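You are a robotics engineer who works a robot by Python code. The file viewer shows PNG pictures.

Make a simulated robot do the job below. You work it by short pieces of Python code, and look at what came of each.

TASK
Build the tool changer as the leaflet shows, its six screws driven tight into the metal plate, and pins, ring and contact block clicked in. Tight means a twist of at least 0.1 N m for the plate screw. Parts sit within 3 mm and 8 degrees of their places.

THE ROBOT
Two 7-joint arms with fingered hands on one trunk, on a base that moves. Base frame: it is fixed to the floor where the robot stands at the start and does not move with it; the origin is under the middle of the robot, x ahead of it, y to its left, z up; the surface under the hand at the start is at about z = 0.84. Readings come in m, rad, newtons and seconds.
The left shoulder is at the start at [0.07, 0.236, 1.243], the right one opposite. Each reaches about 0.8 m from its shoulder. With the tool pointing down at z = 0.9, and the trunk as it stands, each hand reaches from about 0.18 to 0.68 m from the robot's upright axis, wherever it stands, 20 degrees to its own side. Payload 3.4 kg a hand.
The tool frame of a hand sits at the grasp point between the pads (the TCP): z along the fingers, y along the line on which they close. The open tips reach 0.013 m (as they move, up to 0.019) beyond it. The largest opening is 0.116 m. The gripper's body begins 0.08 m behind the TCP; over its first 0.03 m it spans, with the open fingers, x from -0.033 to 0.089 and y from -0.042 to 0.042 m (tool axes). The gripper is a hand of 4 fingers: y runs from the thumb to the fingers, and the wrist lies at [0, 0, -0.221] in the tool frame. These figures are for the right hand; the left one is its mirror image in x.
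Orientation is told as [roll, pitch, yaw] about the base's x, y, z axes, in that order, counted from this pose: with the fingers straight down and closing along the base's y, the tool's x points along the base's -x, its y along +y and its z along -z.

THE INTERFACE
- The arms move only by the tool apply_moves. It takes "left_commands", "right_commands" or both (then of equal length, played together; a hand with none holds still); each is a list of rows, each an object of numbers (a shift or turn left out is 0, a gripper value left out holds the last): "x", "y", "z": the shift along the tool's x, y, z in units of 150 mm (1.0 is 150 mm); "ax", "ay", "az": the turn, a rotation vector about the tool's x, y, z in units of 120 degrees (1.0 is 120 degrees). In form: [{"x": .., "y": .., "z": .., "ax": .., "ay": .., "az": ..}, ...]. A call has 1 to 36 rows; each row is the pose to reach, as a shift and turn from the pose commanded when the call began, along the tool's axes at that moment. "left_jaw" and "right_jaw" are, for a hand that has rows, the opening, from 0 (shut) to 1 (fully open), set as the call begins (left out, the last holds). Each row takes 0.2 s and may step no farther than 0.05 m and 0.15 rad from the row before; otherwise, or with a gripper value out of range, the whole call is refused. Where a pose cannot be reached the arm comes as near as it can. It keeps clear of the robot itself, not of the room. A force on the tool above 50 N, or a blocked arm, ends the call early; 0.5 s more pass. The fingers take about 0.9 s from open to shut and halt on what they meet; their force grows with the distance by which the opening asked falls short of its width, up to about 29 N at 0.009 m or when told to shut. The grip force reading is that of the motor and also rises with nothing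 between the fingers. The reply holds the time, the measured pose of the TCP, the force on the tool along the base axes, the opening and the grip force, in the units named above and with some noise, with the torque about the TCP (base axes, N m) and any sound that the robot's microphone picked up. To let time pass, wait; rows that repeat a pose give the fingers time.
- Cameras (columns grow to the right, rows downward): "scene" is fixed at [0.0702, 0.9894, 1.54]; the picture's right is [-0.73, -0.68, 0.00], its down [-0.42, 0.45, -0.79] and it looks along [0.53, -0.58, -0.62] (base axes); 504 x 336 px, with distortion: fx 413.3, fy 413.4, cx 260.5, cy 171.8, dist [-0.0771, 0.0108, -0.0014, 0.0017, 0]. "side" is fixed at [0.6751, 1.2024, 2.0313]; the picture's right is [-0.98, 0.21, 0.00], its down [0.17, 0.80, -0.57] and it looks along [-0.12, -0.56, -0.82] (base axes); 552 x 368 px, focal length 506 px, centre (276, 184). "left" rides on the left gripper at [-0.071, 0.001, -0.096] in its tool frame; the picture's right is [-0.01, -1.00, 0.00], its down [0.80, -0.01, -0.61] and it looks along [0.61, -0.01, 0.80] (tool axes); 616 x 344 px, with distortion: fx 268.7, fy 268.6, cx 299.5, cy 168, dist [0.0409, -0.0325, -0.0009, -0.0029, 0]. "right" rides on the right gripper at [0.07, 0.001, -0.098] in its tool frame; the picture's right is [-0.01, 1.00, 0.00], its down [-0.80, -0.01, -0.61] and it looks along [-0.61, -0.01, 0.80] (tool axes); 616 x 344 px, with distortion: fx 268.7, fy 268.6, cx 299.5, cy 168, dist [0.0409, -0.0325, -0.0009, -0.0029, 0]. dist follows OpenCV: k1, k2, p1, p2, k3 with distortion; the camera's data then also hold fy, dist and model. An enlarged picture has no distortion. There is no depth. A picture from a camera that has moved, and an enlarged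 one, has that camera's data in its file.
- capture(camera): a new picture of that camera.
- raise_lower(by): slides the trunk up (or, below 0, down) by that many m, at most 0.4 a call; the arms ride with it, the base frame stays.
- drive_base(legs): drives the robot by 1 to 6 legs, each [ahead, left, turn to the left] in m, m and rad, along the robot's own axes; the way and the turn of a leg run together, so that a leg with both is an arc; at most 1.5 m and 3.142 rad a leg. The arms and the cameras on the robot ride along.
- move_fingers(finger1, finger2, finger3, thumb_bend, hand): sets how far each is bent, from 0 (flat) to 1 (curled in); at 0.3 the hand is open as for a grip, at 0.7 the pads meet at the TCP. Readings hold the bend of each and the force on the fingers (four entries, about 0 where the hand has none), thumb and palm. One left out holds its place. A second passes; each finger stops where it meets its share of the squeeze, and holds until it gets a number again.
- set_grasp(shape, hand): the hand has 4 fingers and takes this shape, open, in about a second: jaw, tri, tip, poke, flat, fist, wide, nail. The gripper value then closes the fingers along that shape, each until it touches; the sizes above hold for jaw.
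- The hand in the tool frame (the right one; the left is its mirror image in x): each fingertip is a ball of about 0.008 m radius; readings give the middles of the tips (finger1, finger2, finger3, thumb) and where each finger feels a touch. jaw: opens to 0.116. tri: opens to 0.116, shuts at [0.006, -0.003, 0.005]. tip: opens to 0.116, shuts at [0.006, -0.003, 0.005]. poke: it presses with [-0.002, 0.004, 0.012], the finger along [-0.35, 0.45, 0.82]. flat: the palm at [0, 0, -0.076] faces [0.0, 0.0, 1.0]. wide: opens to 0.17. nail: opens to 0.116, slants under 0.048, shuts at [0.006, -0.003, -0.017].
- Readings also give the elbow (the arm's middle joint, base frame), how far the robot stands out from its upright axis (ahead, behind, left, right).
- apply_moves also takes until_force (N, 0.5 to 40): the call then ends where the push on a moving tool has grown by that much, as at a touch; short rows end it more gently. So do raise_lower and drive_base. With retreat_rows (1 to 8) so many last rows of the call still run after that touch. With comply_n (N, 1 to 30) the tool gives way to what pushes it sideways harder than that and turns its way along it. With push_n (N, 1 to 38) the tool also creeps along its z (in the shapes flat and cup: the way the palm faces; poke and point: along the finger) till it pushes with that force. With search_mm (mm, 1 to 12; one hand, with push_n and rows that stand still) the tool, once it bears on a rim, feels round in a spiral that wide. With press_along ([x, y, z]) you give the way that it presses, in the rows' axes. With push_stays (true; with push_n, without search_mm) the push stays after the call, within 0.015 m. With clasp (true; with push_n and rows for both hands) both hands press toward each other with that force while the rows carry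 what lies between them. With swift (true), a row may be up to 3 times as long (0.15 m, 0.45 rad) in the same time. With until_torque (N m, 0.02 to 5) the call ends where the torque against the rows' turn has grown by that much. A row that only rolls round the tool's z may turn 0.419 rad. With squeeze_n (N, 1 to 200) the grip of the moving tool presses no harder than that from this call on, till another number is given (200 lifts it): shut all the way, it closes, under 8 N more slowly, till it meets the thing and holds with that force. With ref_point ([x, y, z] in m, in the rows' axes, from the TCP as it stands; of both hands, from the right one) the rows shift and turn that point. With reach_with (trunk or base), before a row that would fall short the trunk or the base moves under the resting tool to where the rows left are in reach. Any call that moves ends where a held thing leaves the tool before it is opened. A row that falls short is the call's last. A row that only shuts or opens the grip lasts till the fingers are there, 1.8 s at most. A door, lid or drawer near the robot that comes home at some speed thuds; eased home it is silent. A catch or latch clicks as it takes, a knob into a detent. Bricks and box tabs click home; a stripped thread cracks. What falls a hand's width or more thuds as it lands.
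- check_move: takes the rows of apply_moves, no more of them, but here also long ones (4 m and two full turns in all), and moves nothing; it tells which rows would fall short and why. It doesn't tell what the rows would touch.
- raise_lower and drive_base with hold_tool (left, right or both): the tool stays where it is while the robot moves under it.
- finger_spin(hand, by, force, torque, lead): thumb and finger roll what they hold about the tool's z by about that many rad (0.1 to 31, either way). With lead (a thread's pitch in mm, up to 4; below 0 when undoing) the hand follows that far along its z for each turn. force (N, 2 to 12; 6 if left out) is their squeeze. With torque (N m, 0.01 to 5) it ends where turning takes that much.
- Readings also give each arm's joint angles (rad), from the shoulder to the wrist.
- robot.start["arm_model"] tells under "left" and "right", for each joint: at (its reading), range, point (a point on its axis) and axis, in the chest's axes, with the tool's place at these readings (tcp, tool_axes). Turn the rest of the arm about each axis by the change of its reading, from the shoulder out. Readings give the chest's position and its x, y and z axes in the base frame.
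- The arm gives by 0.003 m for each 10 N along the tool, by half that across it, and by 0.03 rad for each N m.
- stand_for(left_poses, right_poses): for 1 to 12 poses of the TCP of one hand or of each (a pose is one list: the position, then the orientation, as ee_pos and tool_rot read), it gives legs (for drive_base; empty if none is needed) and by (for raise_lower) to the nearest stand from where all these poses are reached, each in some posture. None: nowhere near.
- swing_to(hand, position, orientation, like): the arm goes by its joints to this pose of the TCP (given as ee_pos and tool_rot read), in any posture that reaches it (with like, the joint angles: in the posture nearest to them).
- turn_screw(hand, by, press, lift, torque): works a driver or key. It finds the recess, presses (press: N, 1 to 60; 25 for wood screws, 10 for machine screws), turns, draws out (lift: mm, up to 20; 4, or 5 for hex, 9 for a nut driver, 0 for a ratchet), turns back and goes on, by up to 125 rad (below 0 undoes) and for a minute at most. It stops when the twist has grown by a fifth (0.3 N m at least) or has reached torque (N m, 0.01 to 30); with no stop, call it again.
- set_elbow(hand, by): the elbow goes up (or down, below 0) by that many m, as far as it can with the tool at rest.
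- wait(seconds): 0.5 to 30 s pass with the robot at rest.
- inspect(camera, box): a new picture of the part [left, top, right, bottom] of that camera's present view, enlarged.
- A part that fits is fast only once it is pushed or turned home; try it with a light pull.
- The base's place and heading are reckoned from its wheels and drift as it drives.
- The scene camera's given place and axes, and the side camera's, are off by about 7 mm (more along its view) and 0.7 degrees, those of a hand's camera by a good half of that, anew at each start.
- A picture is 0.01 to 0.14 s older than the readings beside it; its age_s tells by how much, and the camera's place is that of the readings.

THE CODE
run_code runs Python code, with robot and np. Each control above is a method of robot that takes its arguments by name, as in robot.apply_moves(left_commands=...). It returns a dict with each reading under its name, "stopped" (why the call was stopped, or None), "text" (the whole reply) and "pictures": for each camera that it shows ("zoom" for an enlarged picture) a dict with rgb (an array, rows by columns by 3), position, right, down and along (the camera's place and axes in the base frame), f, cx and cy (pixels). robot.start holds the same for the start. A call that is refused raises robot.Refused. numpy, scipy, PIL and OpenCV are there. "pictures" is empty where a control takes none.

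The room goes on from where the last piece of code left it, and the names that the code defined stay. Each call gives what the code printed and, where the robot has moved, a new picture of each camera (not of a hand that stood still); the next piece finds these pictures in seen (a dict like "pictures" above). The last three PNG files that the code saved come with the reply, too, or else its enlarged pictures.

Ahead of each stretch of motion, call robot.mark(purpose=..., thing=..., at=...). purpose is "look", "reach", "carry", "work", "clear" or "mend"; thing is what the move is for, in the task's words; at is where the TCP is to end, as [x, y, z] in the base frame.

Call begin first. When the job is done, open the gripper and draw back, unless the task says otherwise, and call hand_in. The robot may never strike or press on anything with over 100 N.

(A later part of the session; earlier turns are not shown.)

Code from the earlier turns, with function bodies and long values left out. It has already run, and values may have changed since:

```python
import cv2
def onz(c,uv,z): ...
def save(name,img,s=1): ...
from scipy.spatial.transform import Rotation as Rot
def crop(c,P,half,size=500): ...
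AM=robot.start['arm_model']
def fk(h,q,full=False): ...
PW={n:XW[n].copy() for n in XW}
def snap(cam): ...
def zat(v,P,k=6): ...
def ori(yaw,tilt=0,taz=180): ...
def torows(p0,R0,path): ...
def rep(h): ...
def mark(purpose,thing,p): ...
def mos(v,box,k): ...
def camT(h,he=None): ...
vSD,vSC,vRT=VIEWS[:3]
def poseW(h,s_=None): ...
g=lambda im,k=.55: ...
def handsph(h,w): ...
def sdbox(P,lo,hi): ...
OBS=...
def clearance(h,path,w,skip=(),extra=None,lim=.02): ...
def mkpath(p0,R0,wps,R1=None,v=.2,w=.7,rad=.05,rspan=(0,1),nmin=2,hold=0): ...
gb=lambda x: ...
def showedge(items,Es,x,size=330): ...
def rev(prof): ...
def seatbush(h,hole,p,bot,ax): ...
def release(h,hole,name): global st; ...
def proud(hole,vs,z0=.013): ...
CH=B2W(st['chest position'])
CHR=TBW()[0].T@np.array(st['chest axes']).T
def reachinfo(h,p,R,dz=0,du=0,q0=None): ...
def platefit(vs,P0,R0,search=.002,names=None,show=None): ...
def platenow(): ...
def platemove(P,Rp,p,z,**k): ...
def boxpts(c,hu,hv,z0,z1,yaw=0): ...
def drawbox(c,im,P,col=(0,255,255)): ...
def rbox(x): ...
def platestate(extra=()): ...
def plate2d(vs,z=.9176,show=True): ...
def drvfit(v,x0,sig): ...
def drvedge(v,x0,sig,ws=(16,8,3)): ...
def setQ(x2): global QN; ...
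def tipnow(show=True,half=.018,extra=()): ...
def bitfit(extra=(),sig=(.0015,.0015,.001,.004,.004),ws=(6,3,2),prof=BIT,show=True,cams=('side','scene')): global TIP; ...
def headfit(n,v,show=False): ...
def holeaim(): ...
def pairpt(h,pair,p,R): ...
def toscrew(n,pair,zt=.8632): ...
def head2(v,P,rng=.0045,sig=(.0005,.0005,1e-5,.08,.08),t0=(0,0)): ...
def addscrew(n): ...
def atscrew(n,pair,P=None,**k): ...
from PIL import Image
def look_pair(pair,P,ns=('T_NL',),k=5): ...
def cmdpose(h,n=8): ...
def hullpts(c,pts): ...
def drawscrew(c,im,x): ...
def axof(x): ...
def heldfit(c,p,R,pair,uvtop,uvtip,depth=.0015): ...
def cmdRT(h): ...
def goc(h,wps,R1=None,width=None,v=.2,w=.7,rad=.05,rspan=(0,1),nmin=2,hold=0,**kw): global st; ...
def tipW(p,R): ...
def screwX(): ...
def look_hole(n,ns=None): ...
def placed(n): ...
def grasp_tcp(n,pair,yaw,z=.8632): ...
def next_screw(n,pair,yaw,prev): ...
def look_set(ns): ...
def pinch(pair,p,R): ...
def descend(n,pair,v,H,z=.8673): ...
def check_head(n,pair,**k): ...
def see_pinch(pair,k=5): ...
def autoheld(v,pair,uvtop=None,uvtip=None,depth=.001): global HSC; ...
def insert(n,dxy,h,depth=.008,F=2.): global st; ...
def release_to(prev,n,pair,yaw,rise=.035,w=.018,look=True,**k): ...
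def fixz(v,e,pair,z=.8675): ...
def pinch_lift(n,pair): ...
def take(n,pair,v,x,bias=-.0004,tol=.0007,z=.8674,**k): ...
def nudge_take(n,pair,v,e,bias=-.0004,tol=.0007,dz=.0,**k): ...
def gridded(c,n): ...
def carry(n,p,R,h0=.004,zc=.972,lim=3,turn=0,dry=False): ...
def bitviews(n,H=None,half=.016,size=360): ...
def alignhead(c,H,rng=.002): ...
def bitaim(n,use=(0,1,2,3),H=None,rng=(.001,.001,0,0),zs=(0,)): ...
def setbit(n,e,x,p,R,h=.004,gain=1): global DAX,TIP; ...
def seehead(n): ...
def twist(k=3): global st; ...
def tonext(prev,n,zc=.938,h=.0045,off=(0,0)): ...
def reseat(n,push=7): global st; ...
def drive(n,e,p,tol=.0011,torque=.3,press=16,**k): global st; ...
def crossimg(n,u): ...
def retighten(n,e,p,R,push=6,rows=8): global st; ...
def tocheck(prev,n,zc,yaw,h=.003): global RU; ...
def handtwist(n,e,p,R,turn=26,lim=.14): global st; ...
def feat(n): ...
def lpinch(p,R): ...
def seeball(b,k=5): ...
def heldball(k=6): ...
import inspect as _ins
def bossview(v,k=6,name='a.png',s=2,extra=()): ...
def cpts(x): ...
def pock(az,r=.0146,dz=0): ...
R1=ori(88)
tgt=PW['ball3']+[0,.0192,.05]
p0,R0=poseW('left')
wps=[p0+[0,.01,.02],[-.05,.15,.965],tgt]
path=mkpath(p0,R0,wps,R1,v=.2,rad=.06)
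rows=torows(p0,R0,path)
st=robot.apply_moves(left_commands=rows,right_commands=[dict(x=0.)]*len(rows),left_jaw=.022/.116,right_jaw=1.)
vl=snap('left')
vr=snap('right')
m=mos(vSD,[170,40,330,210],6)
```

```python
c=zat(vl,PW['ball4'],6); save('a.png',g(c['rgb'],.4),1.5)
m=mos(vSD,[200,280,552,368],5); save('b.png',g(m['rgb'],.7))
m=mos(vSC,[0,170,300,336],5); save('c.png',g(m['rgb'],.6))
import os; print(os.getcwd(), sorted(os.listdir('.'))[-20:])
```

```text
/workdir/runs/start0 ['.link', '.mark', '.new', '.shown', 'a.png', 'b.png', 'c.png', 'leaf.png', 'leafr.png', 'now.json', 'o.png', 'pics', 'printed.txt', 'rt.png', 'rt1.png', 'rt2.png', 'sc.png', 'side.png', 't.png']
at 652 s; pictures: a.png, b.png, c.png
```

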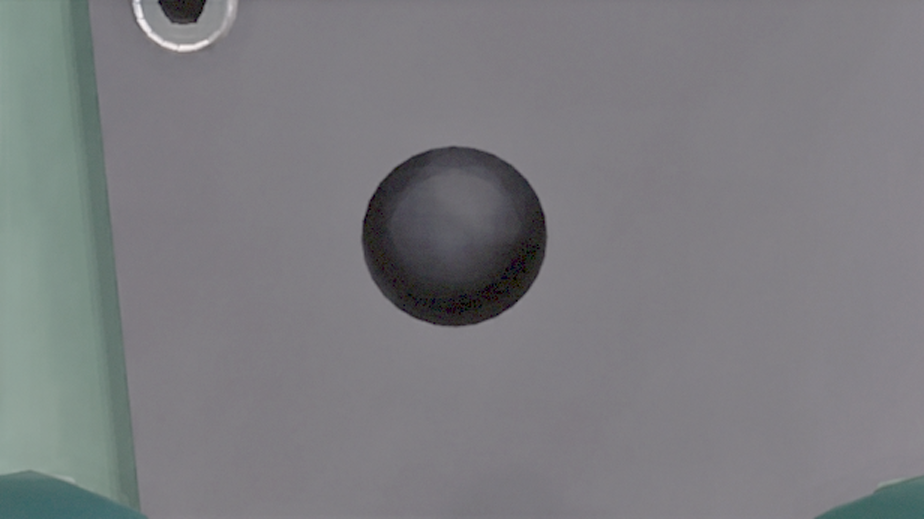

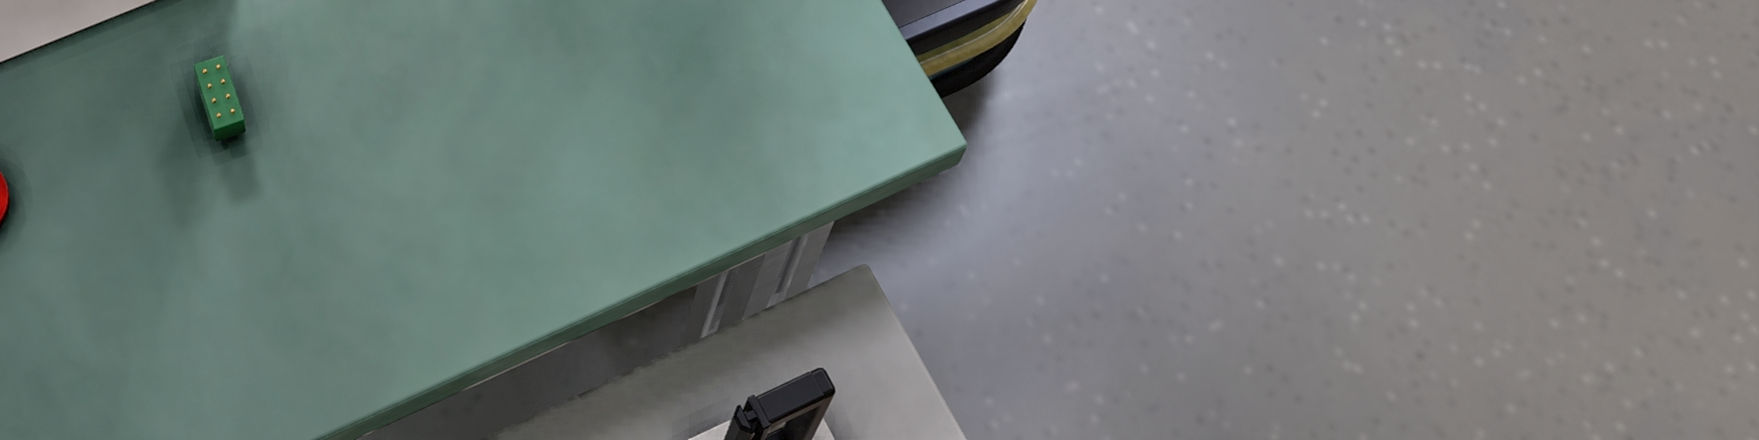

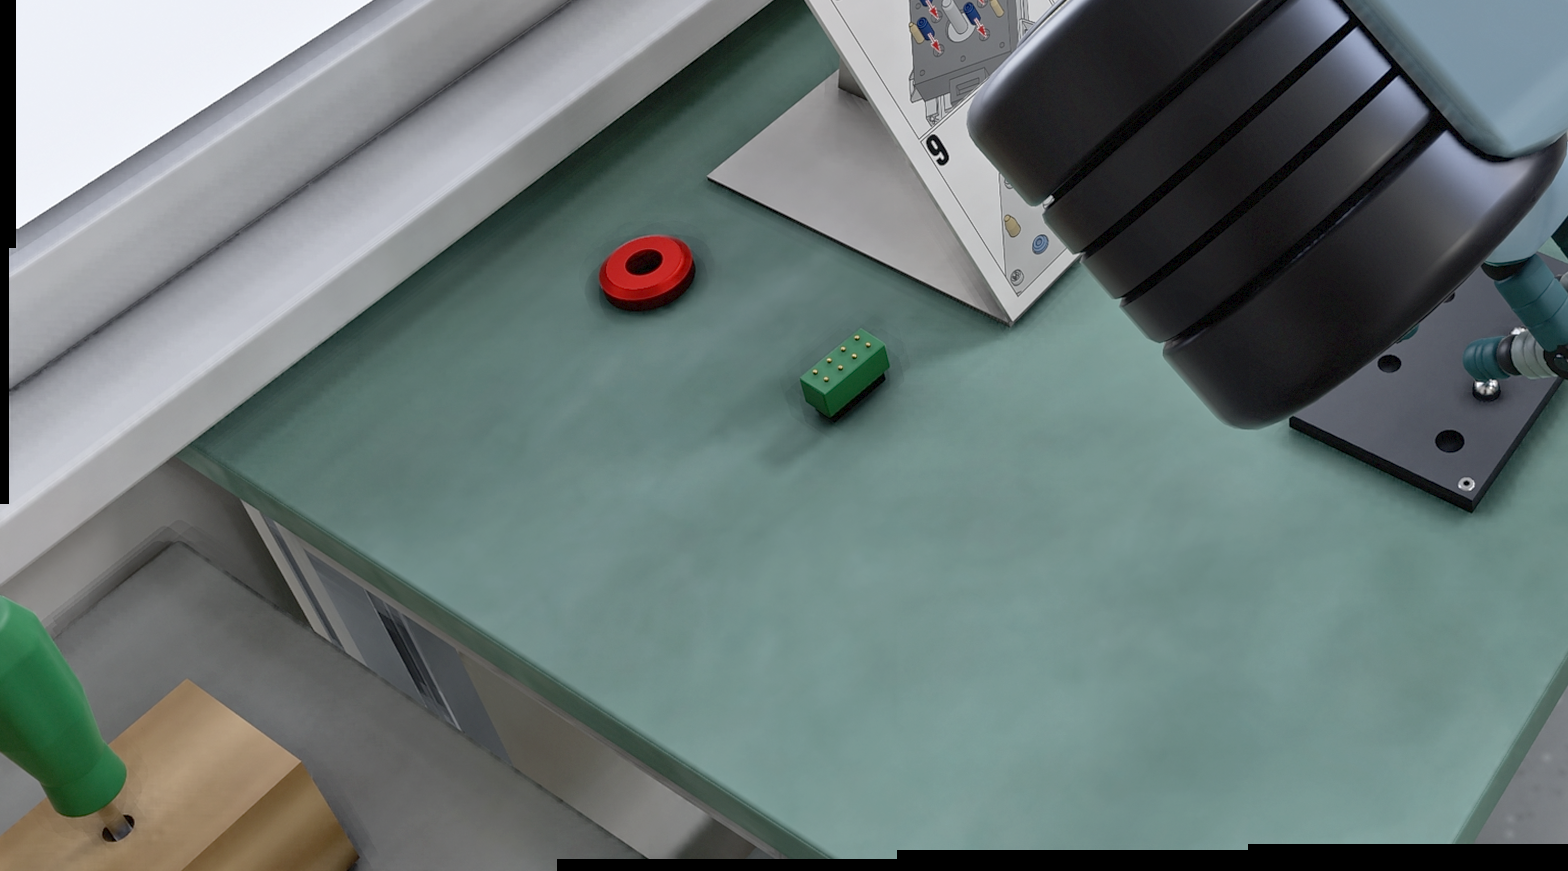

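```python
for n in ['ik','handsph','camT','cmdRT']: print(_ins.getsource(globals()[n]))
print(list(OBS)); print(CH,CHR)
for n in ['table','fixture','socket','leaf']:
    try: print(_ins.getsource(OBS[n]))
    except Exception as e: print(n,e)
m=mos(vSD,[170,40,330,210],6)
for nm,px,z in [('edge1',(600,375),.8408),('edge2',(790,695),.8408),('profL near out',(675,812),.8808),('profL far out',(372,907),.8808),('profL far in',(348,858),.8808),('profR far in',(303,778),.8808),('profR far out',(281,718),.8808),('sock',(660,722),.899),('sock2',(620,650),.899)]:
    print(nm,np.round(onz(m,np.array(px,float),z)*1000,1))
```

```text
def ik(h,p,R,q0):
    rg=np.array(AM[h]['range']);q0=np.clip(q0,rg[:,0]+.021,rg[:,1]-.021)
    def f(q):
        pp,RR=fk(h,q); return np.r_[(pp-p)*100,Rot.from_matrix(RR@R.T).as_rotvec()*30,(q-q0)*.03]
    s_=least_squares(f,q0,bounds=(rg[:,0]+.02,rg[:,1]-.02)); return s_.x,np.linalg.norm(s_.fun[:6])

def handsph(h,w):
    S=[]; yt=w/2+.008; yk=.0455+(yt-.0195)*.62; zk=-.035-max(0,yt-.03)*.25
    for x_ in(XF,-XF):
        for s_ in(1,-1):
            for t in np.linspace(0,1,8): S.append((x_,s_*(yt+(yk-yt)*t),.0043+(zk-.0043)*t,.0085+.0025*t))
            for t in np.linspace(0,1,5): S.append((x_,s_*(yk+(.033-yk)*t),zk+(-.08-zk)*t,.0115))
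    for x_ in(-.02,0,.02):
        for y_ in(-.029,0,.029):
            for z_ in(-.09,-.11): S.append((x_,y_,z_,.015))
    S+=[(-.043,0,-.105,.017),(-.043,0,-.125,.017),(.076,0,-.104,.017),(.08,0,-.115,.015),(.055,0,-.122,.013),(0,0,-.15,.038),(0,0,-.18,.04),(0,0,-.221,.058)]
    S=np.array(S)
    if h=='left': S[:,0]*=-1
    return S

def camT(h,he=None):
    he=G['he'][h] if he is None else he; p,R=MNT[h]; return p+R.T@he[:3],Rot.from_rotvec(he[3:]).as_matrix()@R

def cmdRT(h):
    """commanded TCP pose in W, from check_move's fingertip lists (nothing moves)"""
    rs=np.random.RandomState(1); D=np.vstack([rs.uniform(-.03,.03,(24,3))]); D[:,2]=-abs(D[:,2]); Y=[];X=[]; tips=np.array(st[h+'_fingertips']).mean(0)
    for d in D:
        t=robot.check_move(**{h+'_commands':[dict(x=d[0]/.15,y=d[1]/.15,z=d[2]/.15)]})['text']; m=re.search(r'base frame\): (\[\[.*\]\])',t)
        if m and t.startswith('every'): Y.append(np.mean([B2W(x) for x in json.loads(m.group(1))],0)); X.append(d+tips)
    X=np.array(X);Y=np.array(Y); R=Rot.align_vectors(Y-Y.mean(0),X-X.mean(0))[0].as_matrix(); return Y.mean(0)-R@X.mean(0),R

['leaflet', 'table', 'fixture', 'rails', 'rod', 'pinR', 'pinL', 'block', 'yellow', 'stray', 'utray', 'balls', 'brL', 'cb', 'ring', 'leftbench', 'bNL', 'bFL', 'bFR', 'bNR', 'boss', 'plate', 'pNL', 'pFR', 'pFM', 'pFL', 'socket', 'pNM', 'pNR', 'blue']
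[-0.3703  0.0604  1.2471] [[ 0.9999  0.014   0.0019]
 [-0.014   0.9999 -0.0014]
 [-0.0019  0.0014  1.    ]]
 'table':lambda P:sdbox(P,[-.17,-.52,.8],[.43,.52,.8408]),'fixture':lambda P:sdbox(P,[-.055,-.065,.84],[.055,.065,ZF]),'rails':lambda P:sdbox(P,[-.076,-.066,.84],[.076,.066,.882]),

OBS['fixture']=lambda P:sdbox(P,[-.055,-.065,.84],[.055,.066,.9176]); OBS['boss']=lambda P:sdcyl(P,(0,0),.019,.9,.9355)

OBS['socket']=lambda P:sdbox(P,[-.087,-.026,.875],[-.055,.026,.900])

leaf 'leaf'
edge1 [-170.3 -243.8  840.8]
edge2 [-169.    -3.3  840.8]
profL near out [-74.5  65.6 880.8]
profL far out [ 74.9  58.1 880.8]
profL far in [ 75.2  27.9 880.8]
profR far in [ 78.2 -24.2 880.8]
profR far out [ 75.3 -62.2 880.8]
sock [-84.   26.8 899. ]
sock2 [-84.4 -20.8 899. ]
at 652 s; pictures: 4411_zoom.png, 4412_zoom.png, 4413_zoom.png
```

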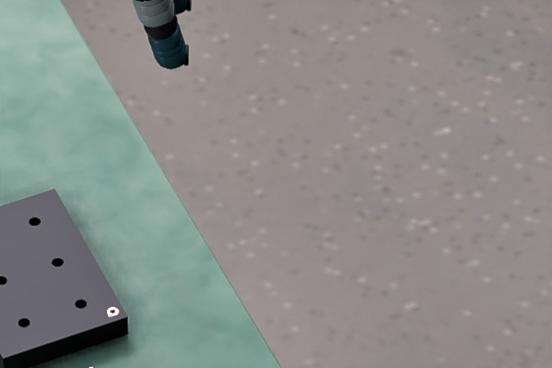

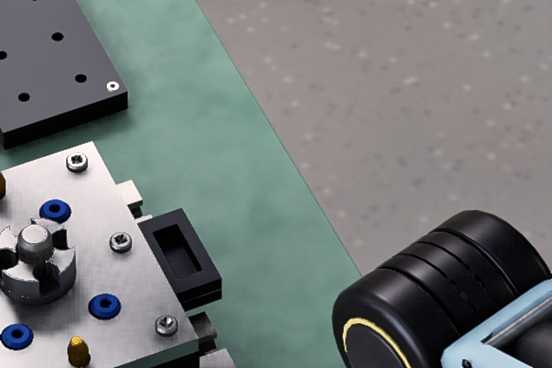

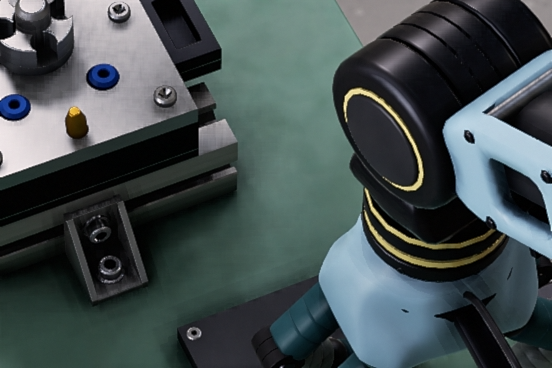

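```python
BOX=[([-.075,.025,.84],[.075,.065,.881]),([-.075,-.065,.84],[.075,-.025,.881]),([-.055,-.065,.881],[.055,.065,.918]),([-.087,-.026,.881],[-.055,.026,.9])]
TG=np.array([[u,v,.849] for u in np.linspace(-.07,.07,8) for v in(-.019,0,.019)])
def los(C,T):
    d=T-C; ok=np.ones(len(T),bool)
    for lo,hi in BOX:
        t1=(np.array(lo)-C)/(d+1e-12);t2=(np.array(hi)-C)/(d+1e-12); tn=np.minimum(t1,t2).max(1); tf=np.maximum(t1,t2).min(1); ok&=~((tn<tf)&(tn<1)&(tf>0))
    return ok
OBS2=dict(OBS); OBS2['column']=lambda P:sdbox(P,[-.45,-.03,0],[-.30,.15,1.1]); OBS2['chest']=lambda P:sdbox(P,[-.5,-.12,1.1],[-.22,.24,1.5])
def visfrac(h,p,R,w):
    pm,Rm=camT(h); C=p+R@pm; Rc=Rm@R.T; Q=(TG-C)@Rc.T; ok=(Q[:,2]>0)&(abs(Q[:,0])<1.0*Q[:,2])&(Q[:,1]>-.57*Q[:,2])&(Q[:,1]<.35*Q[:,2])&los(C,TG)
    S=handsph(h,w)[:52]; Sp=p+S[:,:3]@R.T; d=(TG-C); d/=np.linalg.norm(d,axis=1)[:,None]; a=Sp-C; t=d@a.T; dist=np.sqrt(np.maximum((a**2).sum(1)[None]-t**2,0)); ok&=~((dist<S[:,3][None])&(t>0)).any(1)
    return ok.mean()
def clr(h,p,R,w):
    S=handsph(h,w); P=p+S[:,:3]@R.T; return min((f(P)-S[:,3]).min() for f in OBS2.values())
rs=np.random.RandomState(0); cand=[]
import time; t0=time.time()
for h in('right','left'):
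    pm,Rm=camT(h); n=0
    for i in range(60000):
        C=np.array([rs.uniform(-.27,-.11),rs.uniform(-.03,.03),rs.uniform(.85,.96)])
        if los(C,TG).mean()<.8: continue
        for j in range(6):
            R=Rot.random(random_state=rs).as_matrix()
            if R[2,2]>.05: continue
            p=C-R@pm; w=rs.choice([.0,.05,.116])
            if (Rm@R.T)[2,0]<.6: continue
            vf=visfrac(h,p,R,w)
            if vf<.75: continue
            c=clr(h,p,R,w)
            if c<.012: continue
            cand.append((h,p,R,w,vf,c,C)); n+=1
        if time.time()-t0>(25 if h=='right' else 50): break
    print(h,n,i)
```

```text
right 8 32258
left 15 31055
at 652 s; pictures: none, as the robot has not moved
```

```python
print(AM['right']['range'],AM['left']['range'])
def elbowW(h,q):
    try: return fk(h,q,True)
    except Exception as e: return None
for k,(h,p,R,w,vf,c,C) in enumerate(cand):
    q,e,mg=reachinfo(h,p,R)
    print(k,h,np.round(p*1000),'z',np.round(R[:,2],2),'x',np.round(R[:,0],2),w,round(vf,2),round(c*1000),'cam',np.round(C*1000),'e',round(e,2),'mg',round(mg.min(),2),'dq',np.round(abs(q-st[h+'_joint angles']).max(),2))
```

```text
[[-1.15192, 2.96706], [-0.40143, 2.56563], [-2.56563, 2.56563], [0.03491, 2.51327], [-2.86234, 2.86234], [-2.00713, 2.00713], [-3.00197, 3.00197]] [[-1.15192, 2.96706], [-0.40143, 2.56563], [-2.56563, 2.56563], [0.03491, 2.51327], [-2.86234, 2.86234], [-2.00713, 2.00713], [-3.00197, 3.00197]]
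0 right [-120.   37.  924.] z [ 0.56  0.78 -0.27] x [-0.66  0.23 -0.71] 0.0 0.83 19 cam [-227.  -23.  905.] e 0.0 mg 0.15 dq 1.55
1 right [-103.  -29.  914.] z [ 0.92  0.36 -0.16] x [-0.32  0.48 -0.82] 0.05 0.75 13 cam [-221.  -27.  875.] e 0.0 mg 0.28 dq 2.48
2 right [-146.   31.  912.] z [ 0.61  0.8  -0.01] x [-0.53  0.4  -0.75] 0.0 1.0 20 cam [-249.  -20.  864.] e 0.0 mg 0.4 dq 2.08
3 right [-119.  -17.  927.] z [0.9  0.44 0.03] x [-0.39  0.83 -0.41] 0.05 0.96 14 cam [-239.   -1.  900.] e 0.0 mg 0.39 dq 2.4
4 right [-151.   59.  929.] z [ 0.57  0.72 -0.4 ] x [-0.51 -0.07 -0.86] 0.0 0.75 15 cam [-250.  -16.  911.] e 0.0 mg 0.04 dq 1.76
5 right [-150.  -46.  828.] z [ 0.81  0.41 -0.43] x [-0.22  0.88  0.43] 0.116 0.92 17 cam [-245.  -27.  906.] e 0.0 mg 0.37 dq 2.23
6 right [-135.   29.  944.] z [0.66 0.75 0.02] x [-0.54  0.49 -0.69] 0.0 0.96 31 cam [-243.  -11.  897.] e 0.0 mg 0.3 dq 2.1
7 right [-121.  -36.  946.] z [ 0.49 -0.87 -0.03] x [-0.74 -0.39 -0.55] 0.0 0.96 14 cam [-221.   27.  906.] e 0.0 mg 0.02 dq 3.04
8 left [-140.   42.  955.] z [0.65 0.76 0.04] x [ 0.54 -0.51  0.67] 0.0 0.83 27 cam [-247.   -4.  901.] e 25.28 mg 0.02 dq 1.71
9 left [-119.   42.  950.] z [ 0.7   0.71 -0.04] x [ 0.52 -0.47  0.72] 0.0 0.92 32 cam [-230.   -3.  901.] e 22.68 mg 0.02 dq 1.71
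10 left [-124.   23.  933.] z [ 0.82  0.56 -0.13] x [ 0.48 -0.54  0.69] 0.0 1.0 13 cam [-244.   -0.  895.] e 19.18 mg 0.02 dq 1.71
11 left [-140.  -28.  908.] z [ 0.91  0.4  -0.03] x [ 0.34 -0.73  0.59] 0.0 1.0 12 cam [-262.  -21.  868.] e 17.78 mg 0.02 dq 1.71
12 left [-116.    0.  933.] z [ 0.81  0.58 -0.1 ] x [ 0.51 -0.6   0.62] 0.0 1.0 28 cam [-238.  -21.  897.] e 18.34 mg 0.02 dq 1.71
13 left [-138.   33.  919.] z [ 0.77  0.63 -0.1 ] x [ 0.47 -0.45  0.76] 0.0 1.0 17 cam [-253.   -5.  874.] e 22.0 mg 0.02 dq 1.71
14 left [-137.   39.  949.] z [ 0.7   0.69 -0.18] x [ 0.52 -0.31  0.8 ] 0.05 1.0 26 cam [-247.  -15.  911.] e 23.84 mg 0.02 dq 1.71
15 left [-124.  -57.  928.] z [ 0.47 -0.87 -0.14] x [0.66 0.24 0.71] 0.0 0.79 15 cam [-223.   18.  894.] e 0.0 mg 0.41 dq 1.14
16 left [-118.  -10.  939.] z [ 0.86  0.43 -0.28] x [ 0.46 -0.41  0.79] 0.116 0.83 16 cam [-242.  -29.  911.] e 16.97 mg 0.02 dq 1.71
17 left [-119.   62.  916.] z [ 0.67  0.72 -0.17] x [ 0.59 -0.38  0.71] 0.0 1.0 17 cam [-232.   10.  882.] e 20.23 mg 0.02 dq 1.71
18 left [-96.  -6. 942.] z [ 0.84  0.53 -0.08] x [ 0.42 -0.56  0.71] 0.0 0.83 15 cam [-215.  -25.  899.] e 17.61 mg 0.02 dq 1.71
19 left [-145.   24.  934.] z [0.74 0.67 0.03] x [ 0.4  -0.48  0.78] 0.05 1.0 22 cam [-252.  -14.  874.] e 25.11 mg 0.02 dq 1.71
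20 left [-140.  -57.  808.] z [ 0.83  0.27 -0.49] x [ 0.28 -0.96 -0.05] 0.116 0.92 13 cam [-249.  -18.  863.] e 5.69 mg 0.02 dq 1.3
21 left [-148.  -47.  828.] z [ 0.82  0.33 -0.46] x [ 0.34 -0.94 -0.05] 0.116 1.0 15 cam [-262.  -16.  879.] e 6.9 mg 0.02 dq 1.3
22 left [-151.   38.  938.] z [ 0.68  0.66 -0.34] x [ 0.49 -0.06  0.87] 0.116 1.0 17 cam [-257.  -30.  912.] e 26.02 mg 0.02 dq 1.71
at 652 s; pictures: none, as the robot has not moved
```

```python
h='right'; pm,Rm=camT(h); best=[]
for yaw in(35,42,50,57,65):
  for tilt in(60,68,76,84):
    for roll in(0,15,30):
      R=ori(yaw,tilt,yaw+180); R=R@Rot.from_euler('z',roll,degrees=True).as_matrix()
      for cu in(-.26,-.245,-.23):
        for cv in(-.015,0):
          for cz in(.885,.90,.915):
            C=np.array([cu,cv,cz]); p=C-R@pm
            for w in(.05,):
              c=clr(h,p,R,w)
              if c<.018: continue
              vf=visfrac(h,p,R,w)
              if vf>.85: best.append((vf,c,yaw,tilt,roll,p,R,w))
best.sort(key=lambda b:-(b[0]+b[1]*3-b[3]*.003))
for b in best[:12]:
    q,e,mg=reachinfo(h,b[5],b[6]); P=fk(h,q,True)[2]@CHR.T+CH
    print(round(b[0],2),round(b[1]*1000),b[2:5],np.round(b[5]*1000),round(e,2),round(mg.min(),2),np.round(q,2),'elbow',np.round(P[3],2),'wrist',np.round(P[5],2))
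```

```text
1.0 25 (42, 76, 30) [-134.   31.  932.] 0.0 0.13 [-0.99  0.59 -0.52  2.38  0.78  0.06 -1.98] elbow [-0.49 -0.32  1.1 ] wrist [-0.29 -0.11  0.99]
1.0 28 (42, 84, 30) [-138.   27.  933.] 0.0 0.24 [-0.32  1.   -1.23  2.27  1.29  0.67 -2.22] elbow [-0.35 -0.39  1.08] wrist [-0.3  -0.12  0.96]
0.96 28 (42, 84, 30) [-138.   27.  948.] 0.0 0.18 [-0.3   1.03 -1.25  2.33  1.35  0.68 -2.28] elbow [-0.35 -0.4   1.09] wrist [-0.3  -0.12  0.97]
0.92 30 (50, 76, 30) [-141.   46.  932.] 0.0 0.13 [-0.88  0.7  -0.57  2.38  0.76  0.   -1.88] elbow [-0.46 -0.34  1.09] wrist [-0.28 -0.12  0.99]
0.96 22 (35, 84, 30) [-134.   14.  933.] 0.0 0.25 [-0.4   0.96 -1.19  2.26  1.31  0.77 -2.27] elbow [-0.37 -0.39  1.08] wrist [-0.31 -0.11  0.96]
0.88 25 (50, 68, 30) [-139.   49.  931.] 0.0 0.04 [-0.96  0.56 -0.5   2.47  0.38 -0.27 -1.6 ] elbow [-0.49 -0.31  1.09] wrist [-0.27 -0.11  1.01]
0.92 19 (50, 76, 30) [-126.   46.  932.] 0.0 0.14 [-0.83  0.68 -0.56  2.37  0.72 -0.04 -1.82] elbow [-0.46 -0.34  1.08] wrist [-0.26 -0.12  0.99]
0.88 25 (42, 76, 30) [-134.   31.  947.] 0.0 0.08 [ 0.43  1.03 -1.95  2.44 -1.32 -0.97  0.62] elbow [-0.25 -0.4   1.09] wrist [-0.29 -0.11  1.  ]
at 652 s; pictures: none, as the robot has not moved
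```

```python
Rv=ori(42,80,222)@Rot.from_euler('z',30,degrees=True).as_matrix(); pv=np.array([-.136,.029,.933])
p0,R0=poseW('right'); wps=[[-.14,-.04,1.01],pv]
path=mkpath(p0,R0,wps,Rv,v=.18,w=.6,rad=.08,rspan=(0,.85)); 
_o=OBS; OBS=OBS2; clearance('right',[(p0,R0)]+path,.06,lim=.04); OBS=_o
print(len(path),robot.check_move(right_commands=torows(p0,R0,path))['text'],visfrac('right',pv,Rv,.05))
```

```text
clearance {'rails': (39.8, 1.0, 4), 'socket': (26.3, 1.0, 4), 'column': (27.8, 1.0, -180), 'chest': (-8.0, 0.62, -150)}
18 every row is in reach
right fingertips at the last pose, as now bent (base frame): [[0.378, 0.383, 0.949], [0.396, 0.376, 0.982], [0.484, 0.301, 0.917], [0.464, 0.308, 0.885]] 1.0
at 652 s; pictures: scene, side
```

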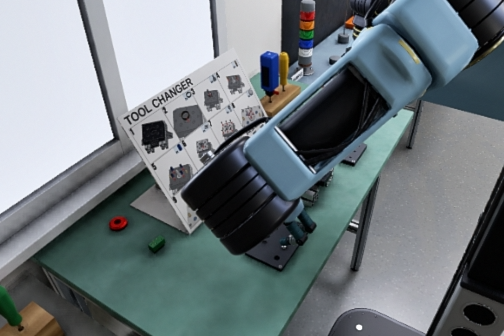

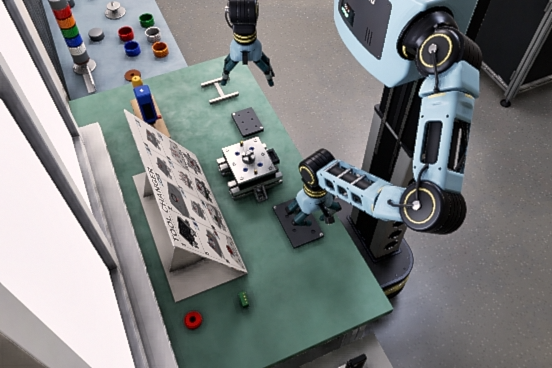

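```python
wps=[[-.125,-.11,.965],pv]
path=mkpath(p0,R0,wps,Rv,v=.18,w=.6,rad=.1,rspan=(0,.8)); 
_o=OBS; OBS=OBS2; cl=clearance('right',[(p0,R0)]+path,.06,lim=.04); OBS=_o
t=robot.check_move(right_commands=torows(p0,R0,path))['text']; print(len(path),t)
if t.startswith('every') and min(x[0] for x in cl.values())>10:
    mark('mend','steel ball 1',pv)
    st=robot.apply_moves(right_commands=torows(p0,R0,path),right_jaw=.05/.116); rep('right')
    vr=snap('right'); c=zat(vr,np.array([0,0,.85]),2.5); cc=crop(c,[-.02,0,.86],.09,800); save('a.png',g(cc['rgb'],.55))
```

```text
clearance {'rails': (39.8, 0.97, 4), 'socket': (24.0, 0.86, 4), 'column': (27.8, 1.0, -180), 'chest': (38.4, 0.57, -150)}
18 every row is in reach
right fingertips at the last pose, as now bent (base frame): [[0.378, 0.383, 0.949], [0.396, 0.376, 0.982], [0.484, 0.301, 0.917], [0.464, 0.308, 0.885]]
right t 656.1 W [-137.4   28.7  933.6] rpy [ 70.72 -58.53 -31.37] F [-0.2 -1.   0.3] T [-0.02 -0.01  0.02] w 0.049 ff [0.0, 0.0, 0.0, 0.0, 0.1, 0.1] stop None
   tips [[19.8, 33.4, 4.6], [-19.0, 33.5, 5.3], [-18.5, -32.8, 5.3], [18.6, -33.4, 5.3]] q [-0.269, 0.693, -1.201, 1.632, -2.239, -0.71, 1.401] elbow [-0.36 -0.33  1.18] chest z 1.405
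   > right joints allow a turn about the tool's z of: [1.745, -4.712]
   > stops so far: 1, the hardest at 62 N
at 656 s; pictures: scene, right, side, a.png
```

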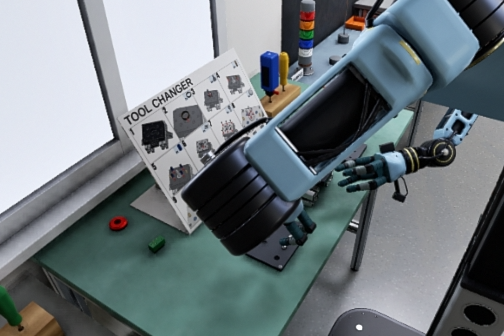

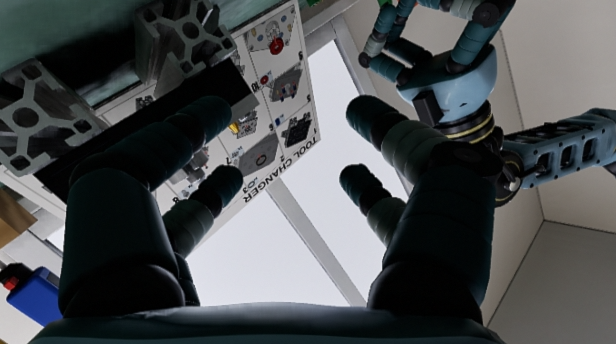

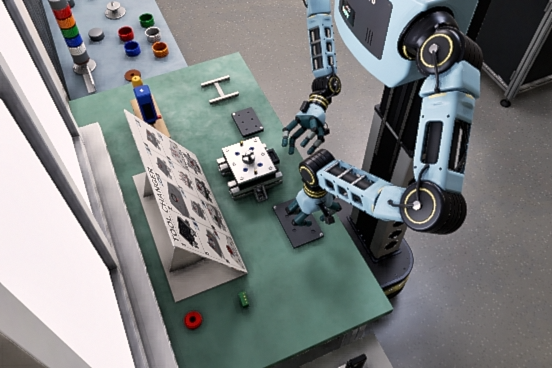

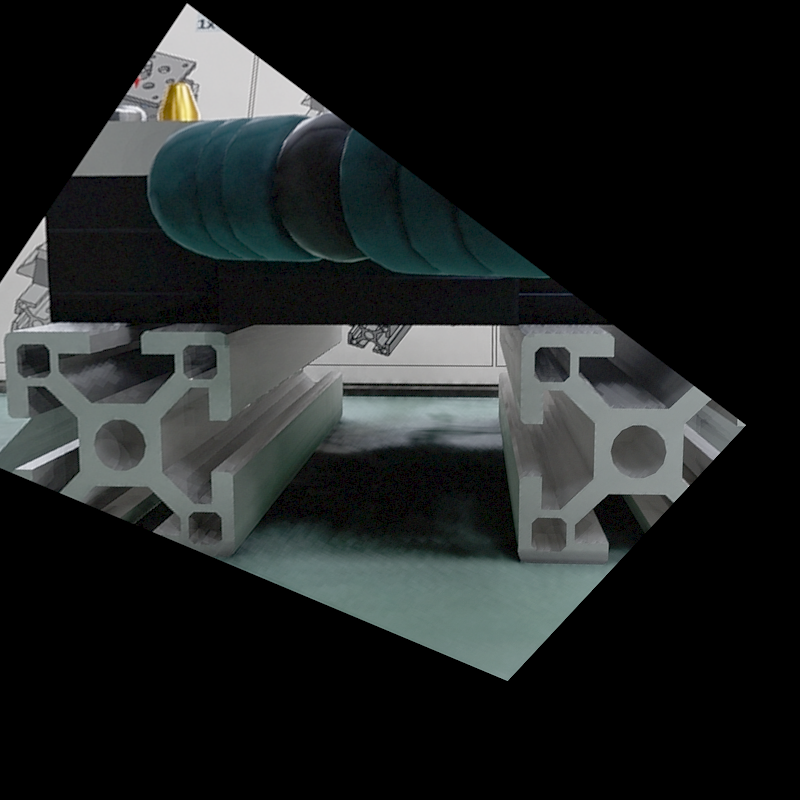

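```python
ims=[]
for i in range(4):
    c=zat(vr,np.array([-.01,0,.852]),5); ims.append(c['rgb'].astype(float))
c['rgb']=np.mean(ims,0).astype(np.uint8); cc=crop(c,[-.01,0,.852],.05,800); save('a.png',g(cc['rgb'],.4))
m=mos(vr,[230,0,616,230],4); save('b.png',g(m['rgb'][::-1,::-1].copy(),.5))
m=mos(vSD,[150,30,360,130],6); save('c.png',g(m['rgb'],.7))
```

```text
at 656 s; pictures: a.png, b.png, c.png
```

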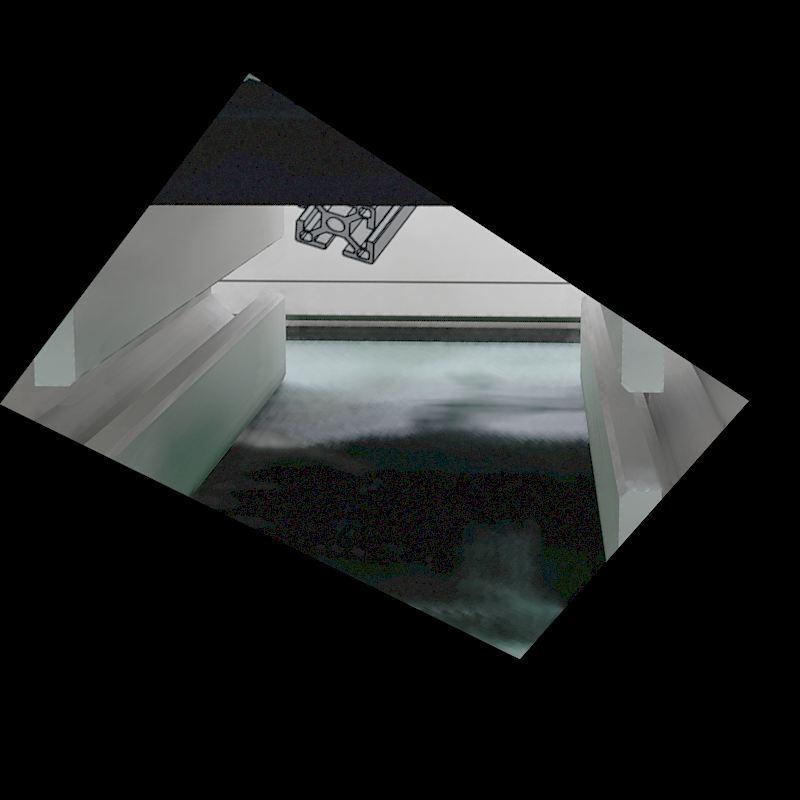

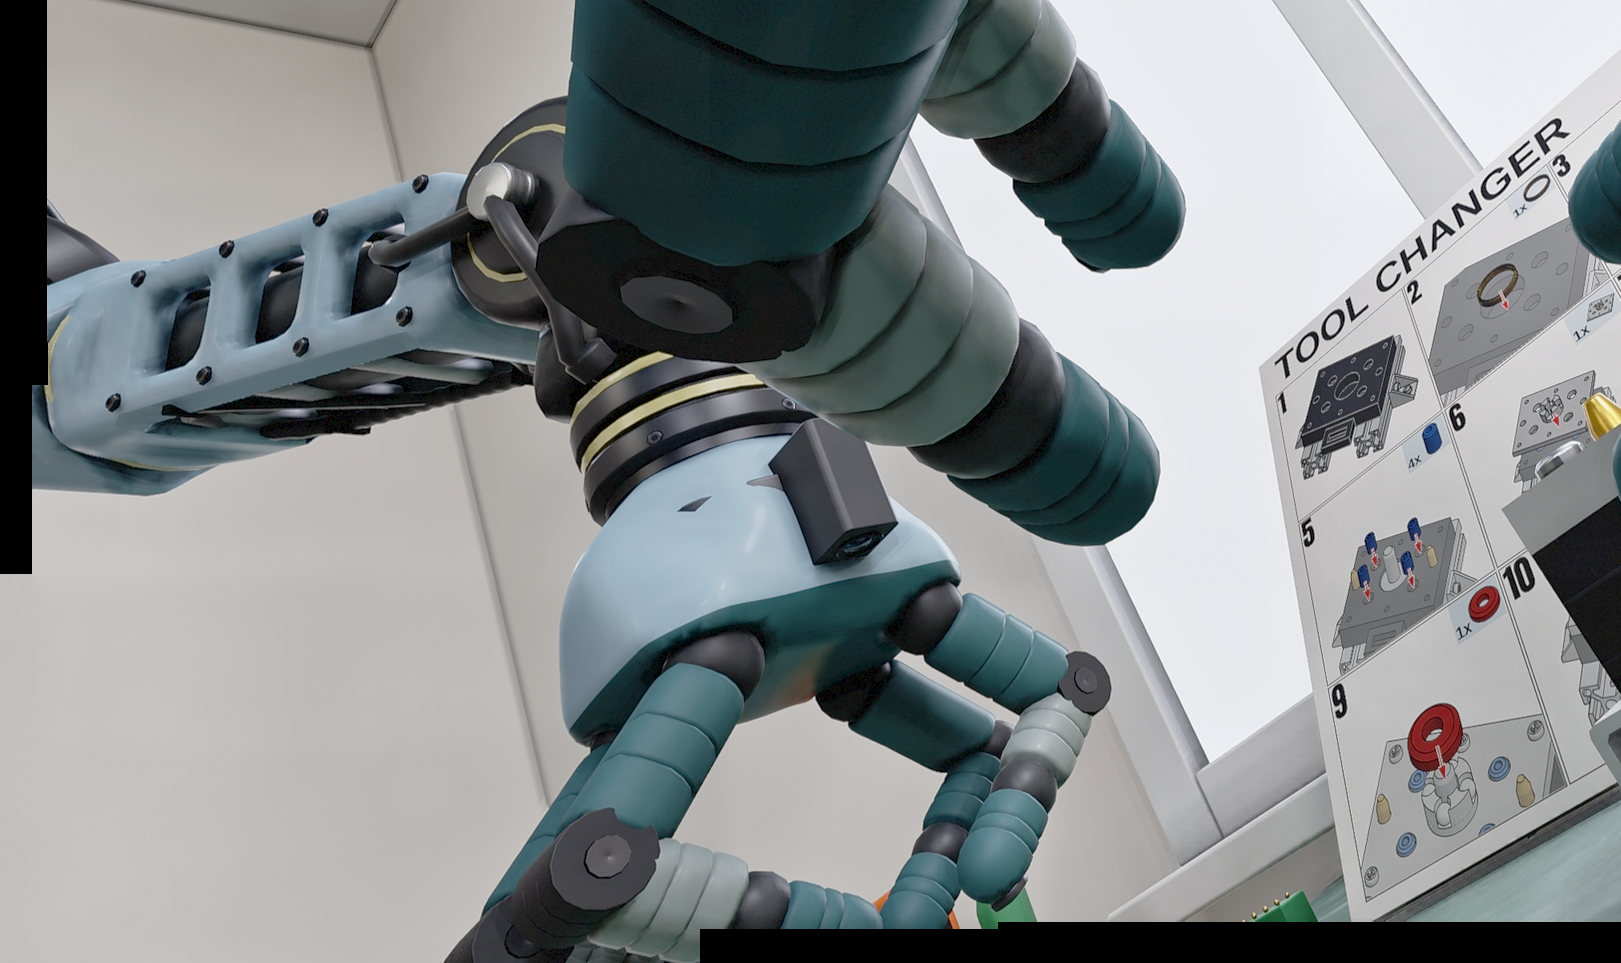

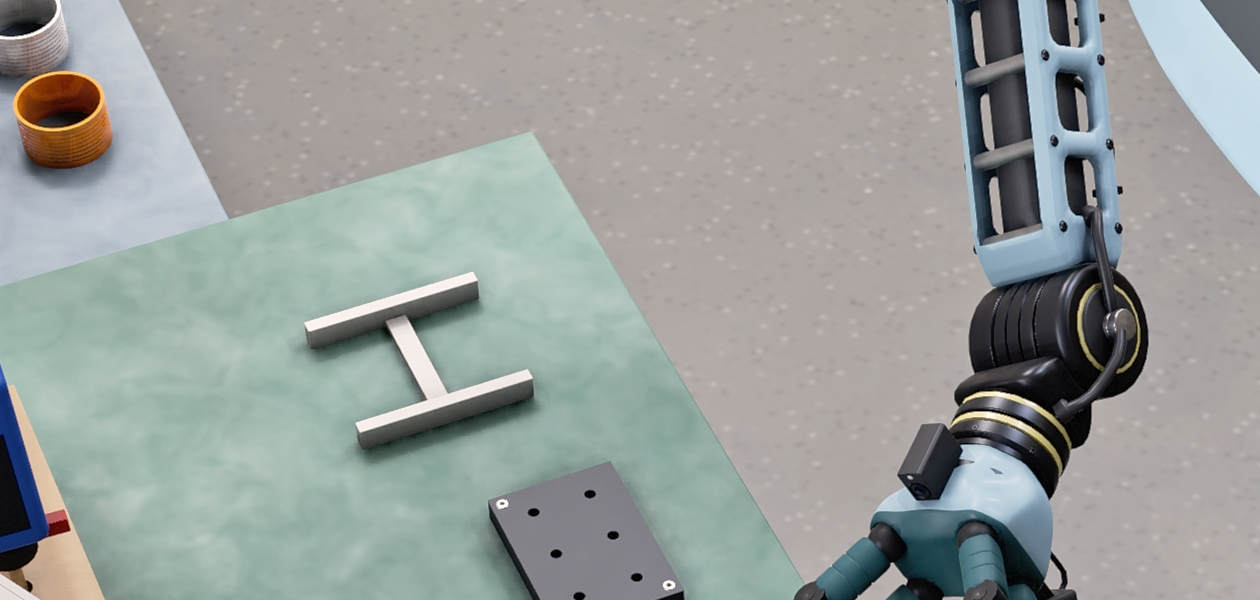

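```python
import glob
fs=sorted(glob.glob('pics/*side*.png')); print(len(fs),fs[-12:]); fc=sorted(glob.glob('pics/*scene*.png')); print(len(fc),fc[-12:])
```

```text
203 ['pics/774_side.png', 'pics/793_side.png', 'pics/799_side.png', 'pics/802_side.png', 'pics/824_side.png', 'pics/835_side.png', 'pics/863_side.png', 'pics/943_side.png', 'pics/956_side.png', 'pics/968_side.png', 'pics/972_side.png', 'pics/991_side.png']
200 ['pics/774_scene.png', 'pics/793_scene.png', 'pics/799_scene.png', 'pics/802_scene.png', 'pics/824_scene.png', 'pics/835_scene.png', 'pics/863_scene.png', 'pics/943_scene.png', 'pics/956_scene.png', 'pics/968_scene.png', 'pics/972_scene.png', 'pics/991_scene.png']
at 656 s; pictures: none, as the robot has not moved
```

```python
num=lambda f:int(os.path.basename(f).split('_')[0])
fs=sorted(fs,key=num); fc=sorted(fc,key=num); print([num(f) for f in fs[-16:]],[num(f) for f in fc[-16:]])
ld=lambda f:np.array(Image.open(f).convert('RGB')).astype(np.float32)
REF={}; 
for cam,F in(('side',fs),('scene',fc)):
    old=[f for f in F if num(f)<4110][-60:]; S=np.stack([ld(f) for f in old]); REF[cam]=np.median(S,0)
def diffcam(cam,n=12):
    N=np.mean([robot.capture(camera=cam)['pictures'][cam]['rgb'].astype(np.float32) for i in range(n)],0)
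    D=(N-REF[cam]).mean(2); D=cv2.GaussianBlur(D,(0,0),.7)-cv2.medianBlur(D.astype(np.float32),5)
    return N,D
for cam,nm in(('side','a.png'),('scene','b.png')):
    N,D=diffcam(cam); print(cam,np.median(abs(D))); save(nm,np.clip(128+D*18,0,255).astype(np.uint8),3)
```

```text
[3998, 4008, 4017, 4028, 4035, 4051, 4060, 4070, 4081, 4093, 4103, 4129, 4197, 4380, 4416, 4422] [3998, 4008, 4017, 4028, 4035, 4051, 4060, 4070, 4081, 4093, 4103, 4129, 4197, 4380, 4416, 4422]
side 0.14703235
scene 0.17510149
at 656 s; pictures: a.png, b.png
```

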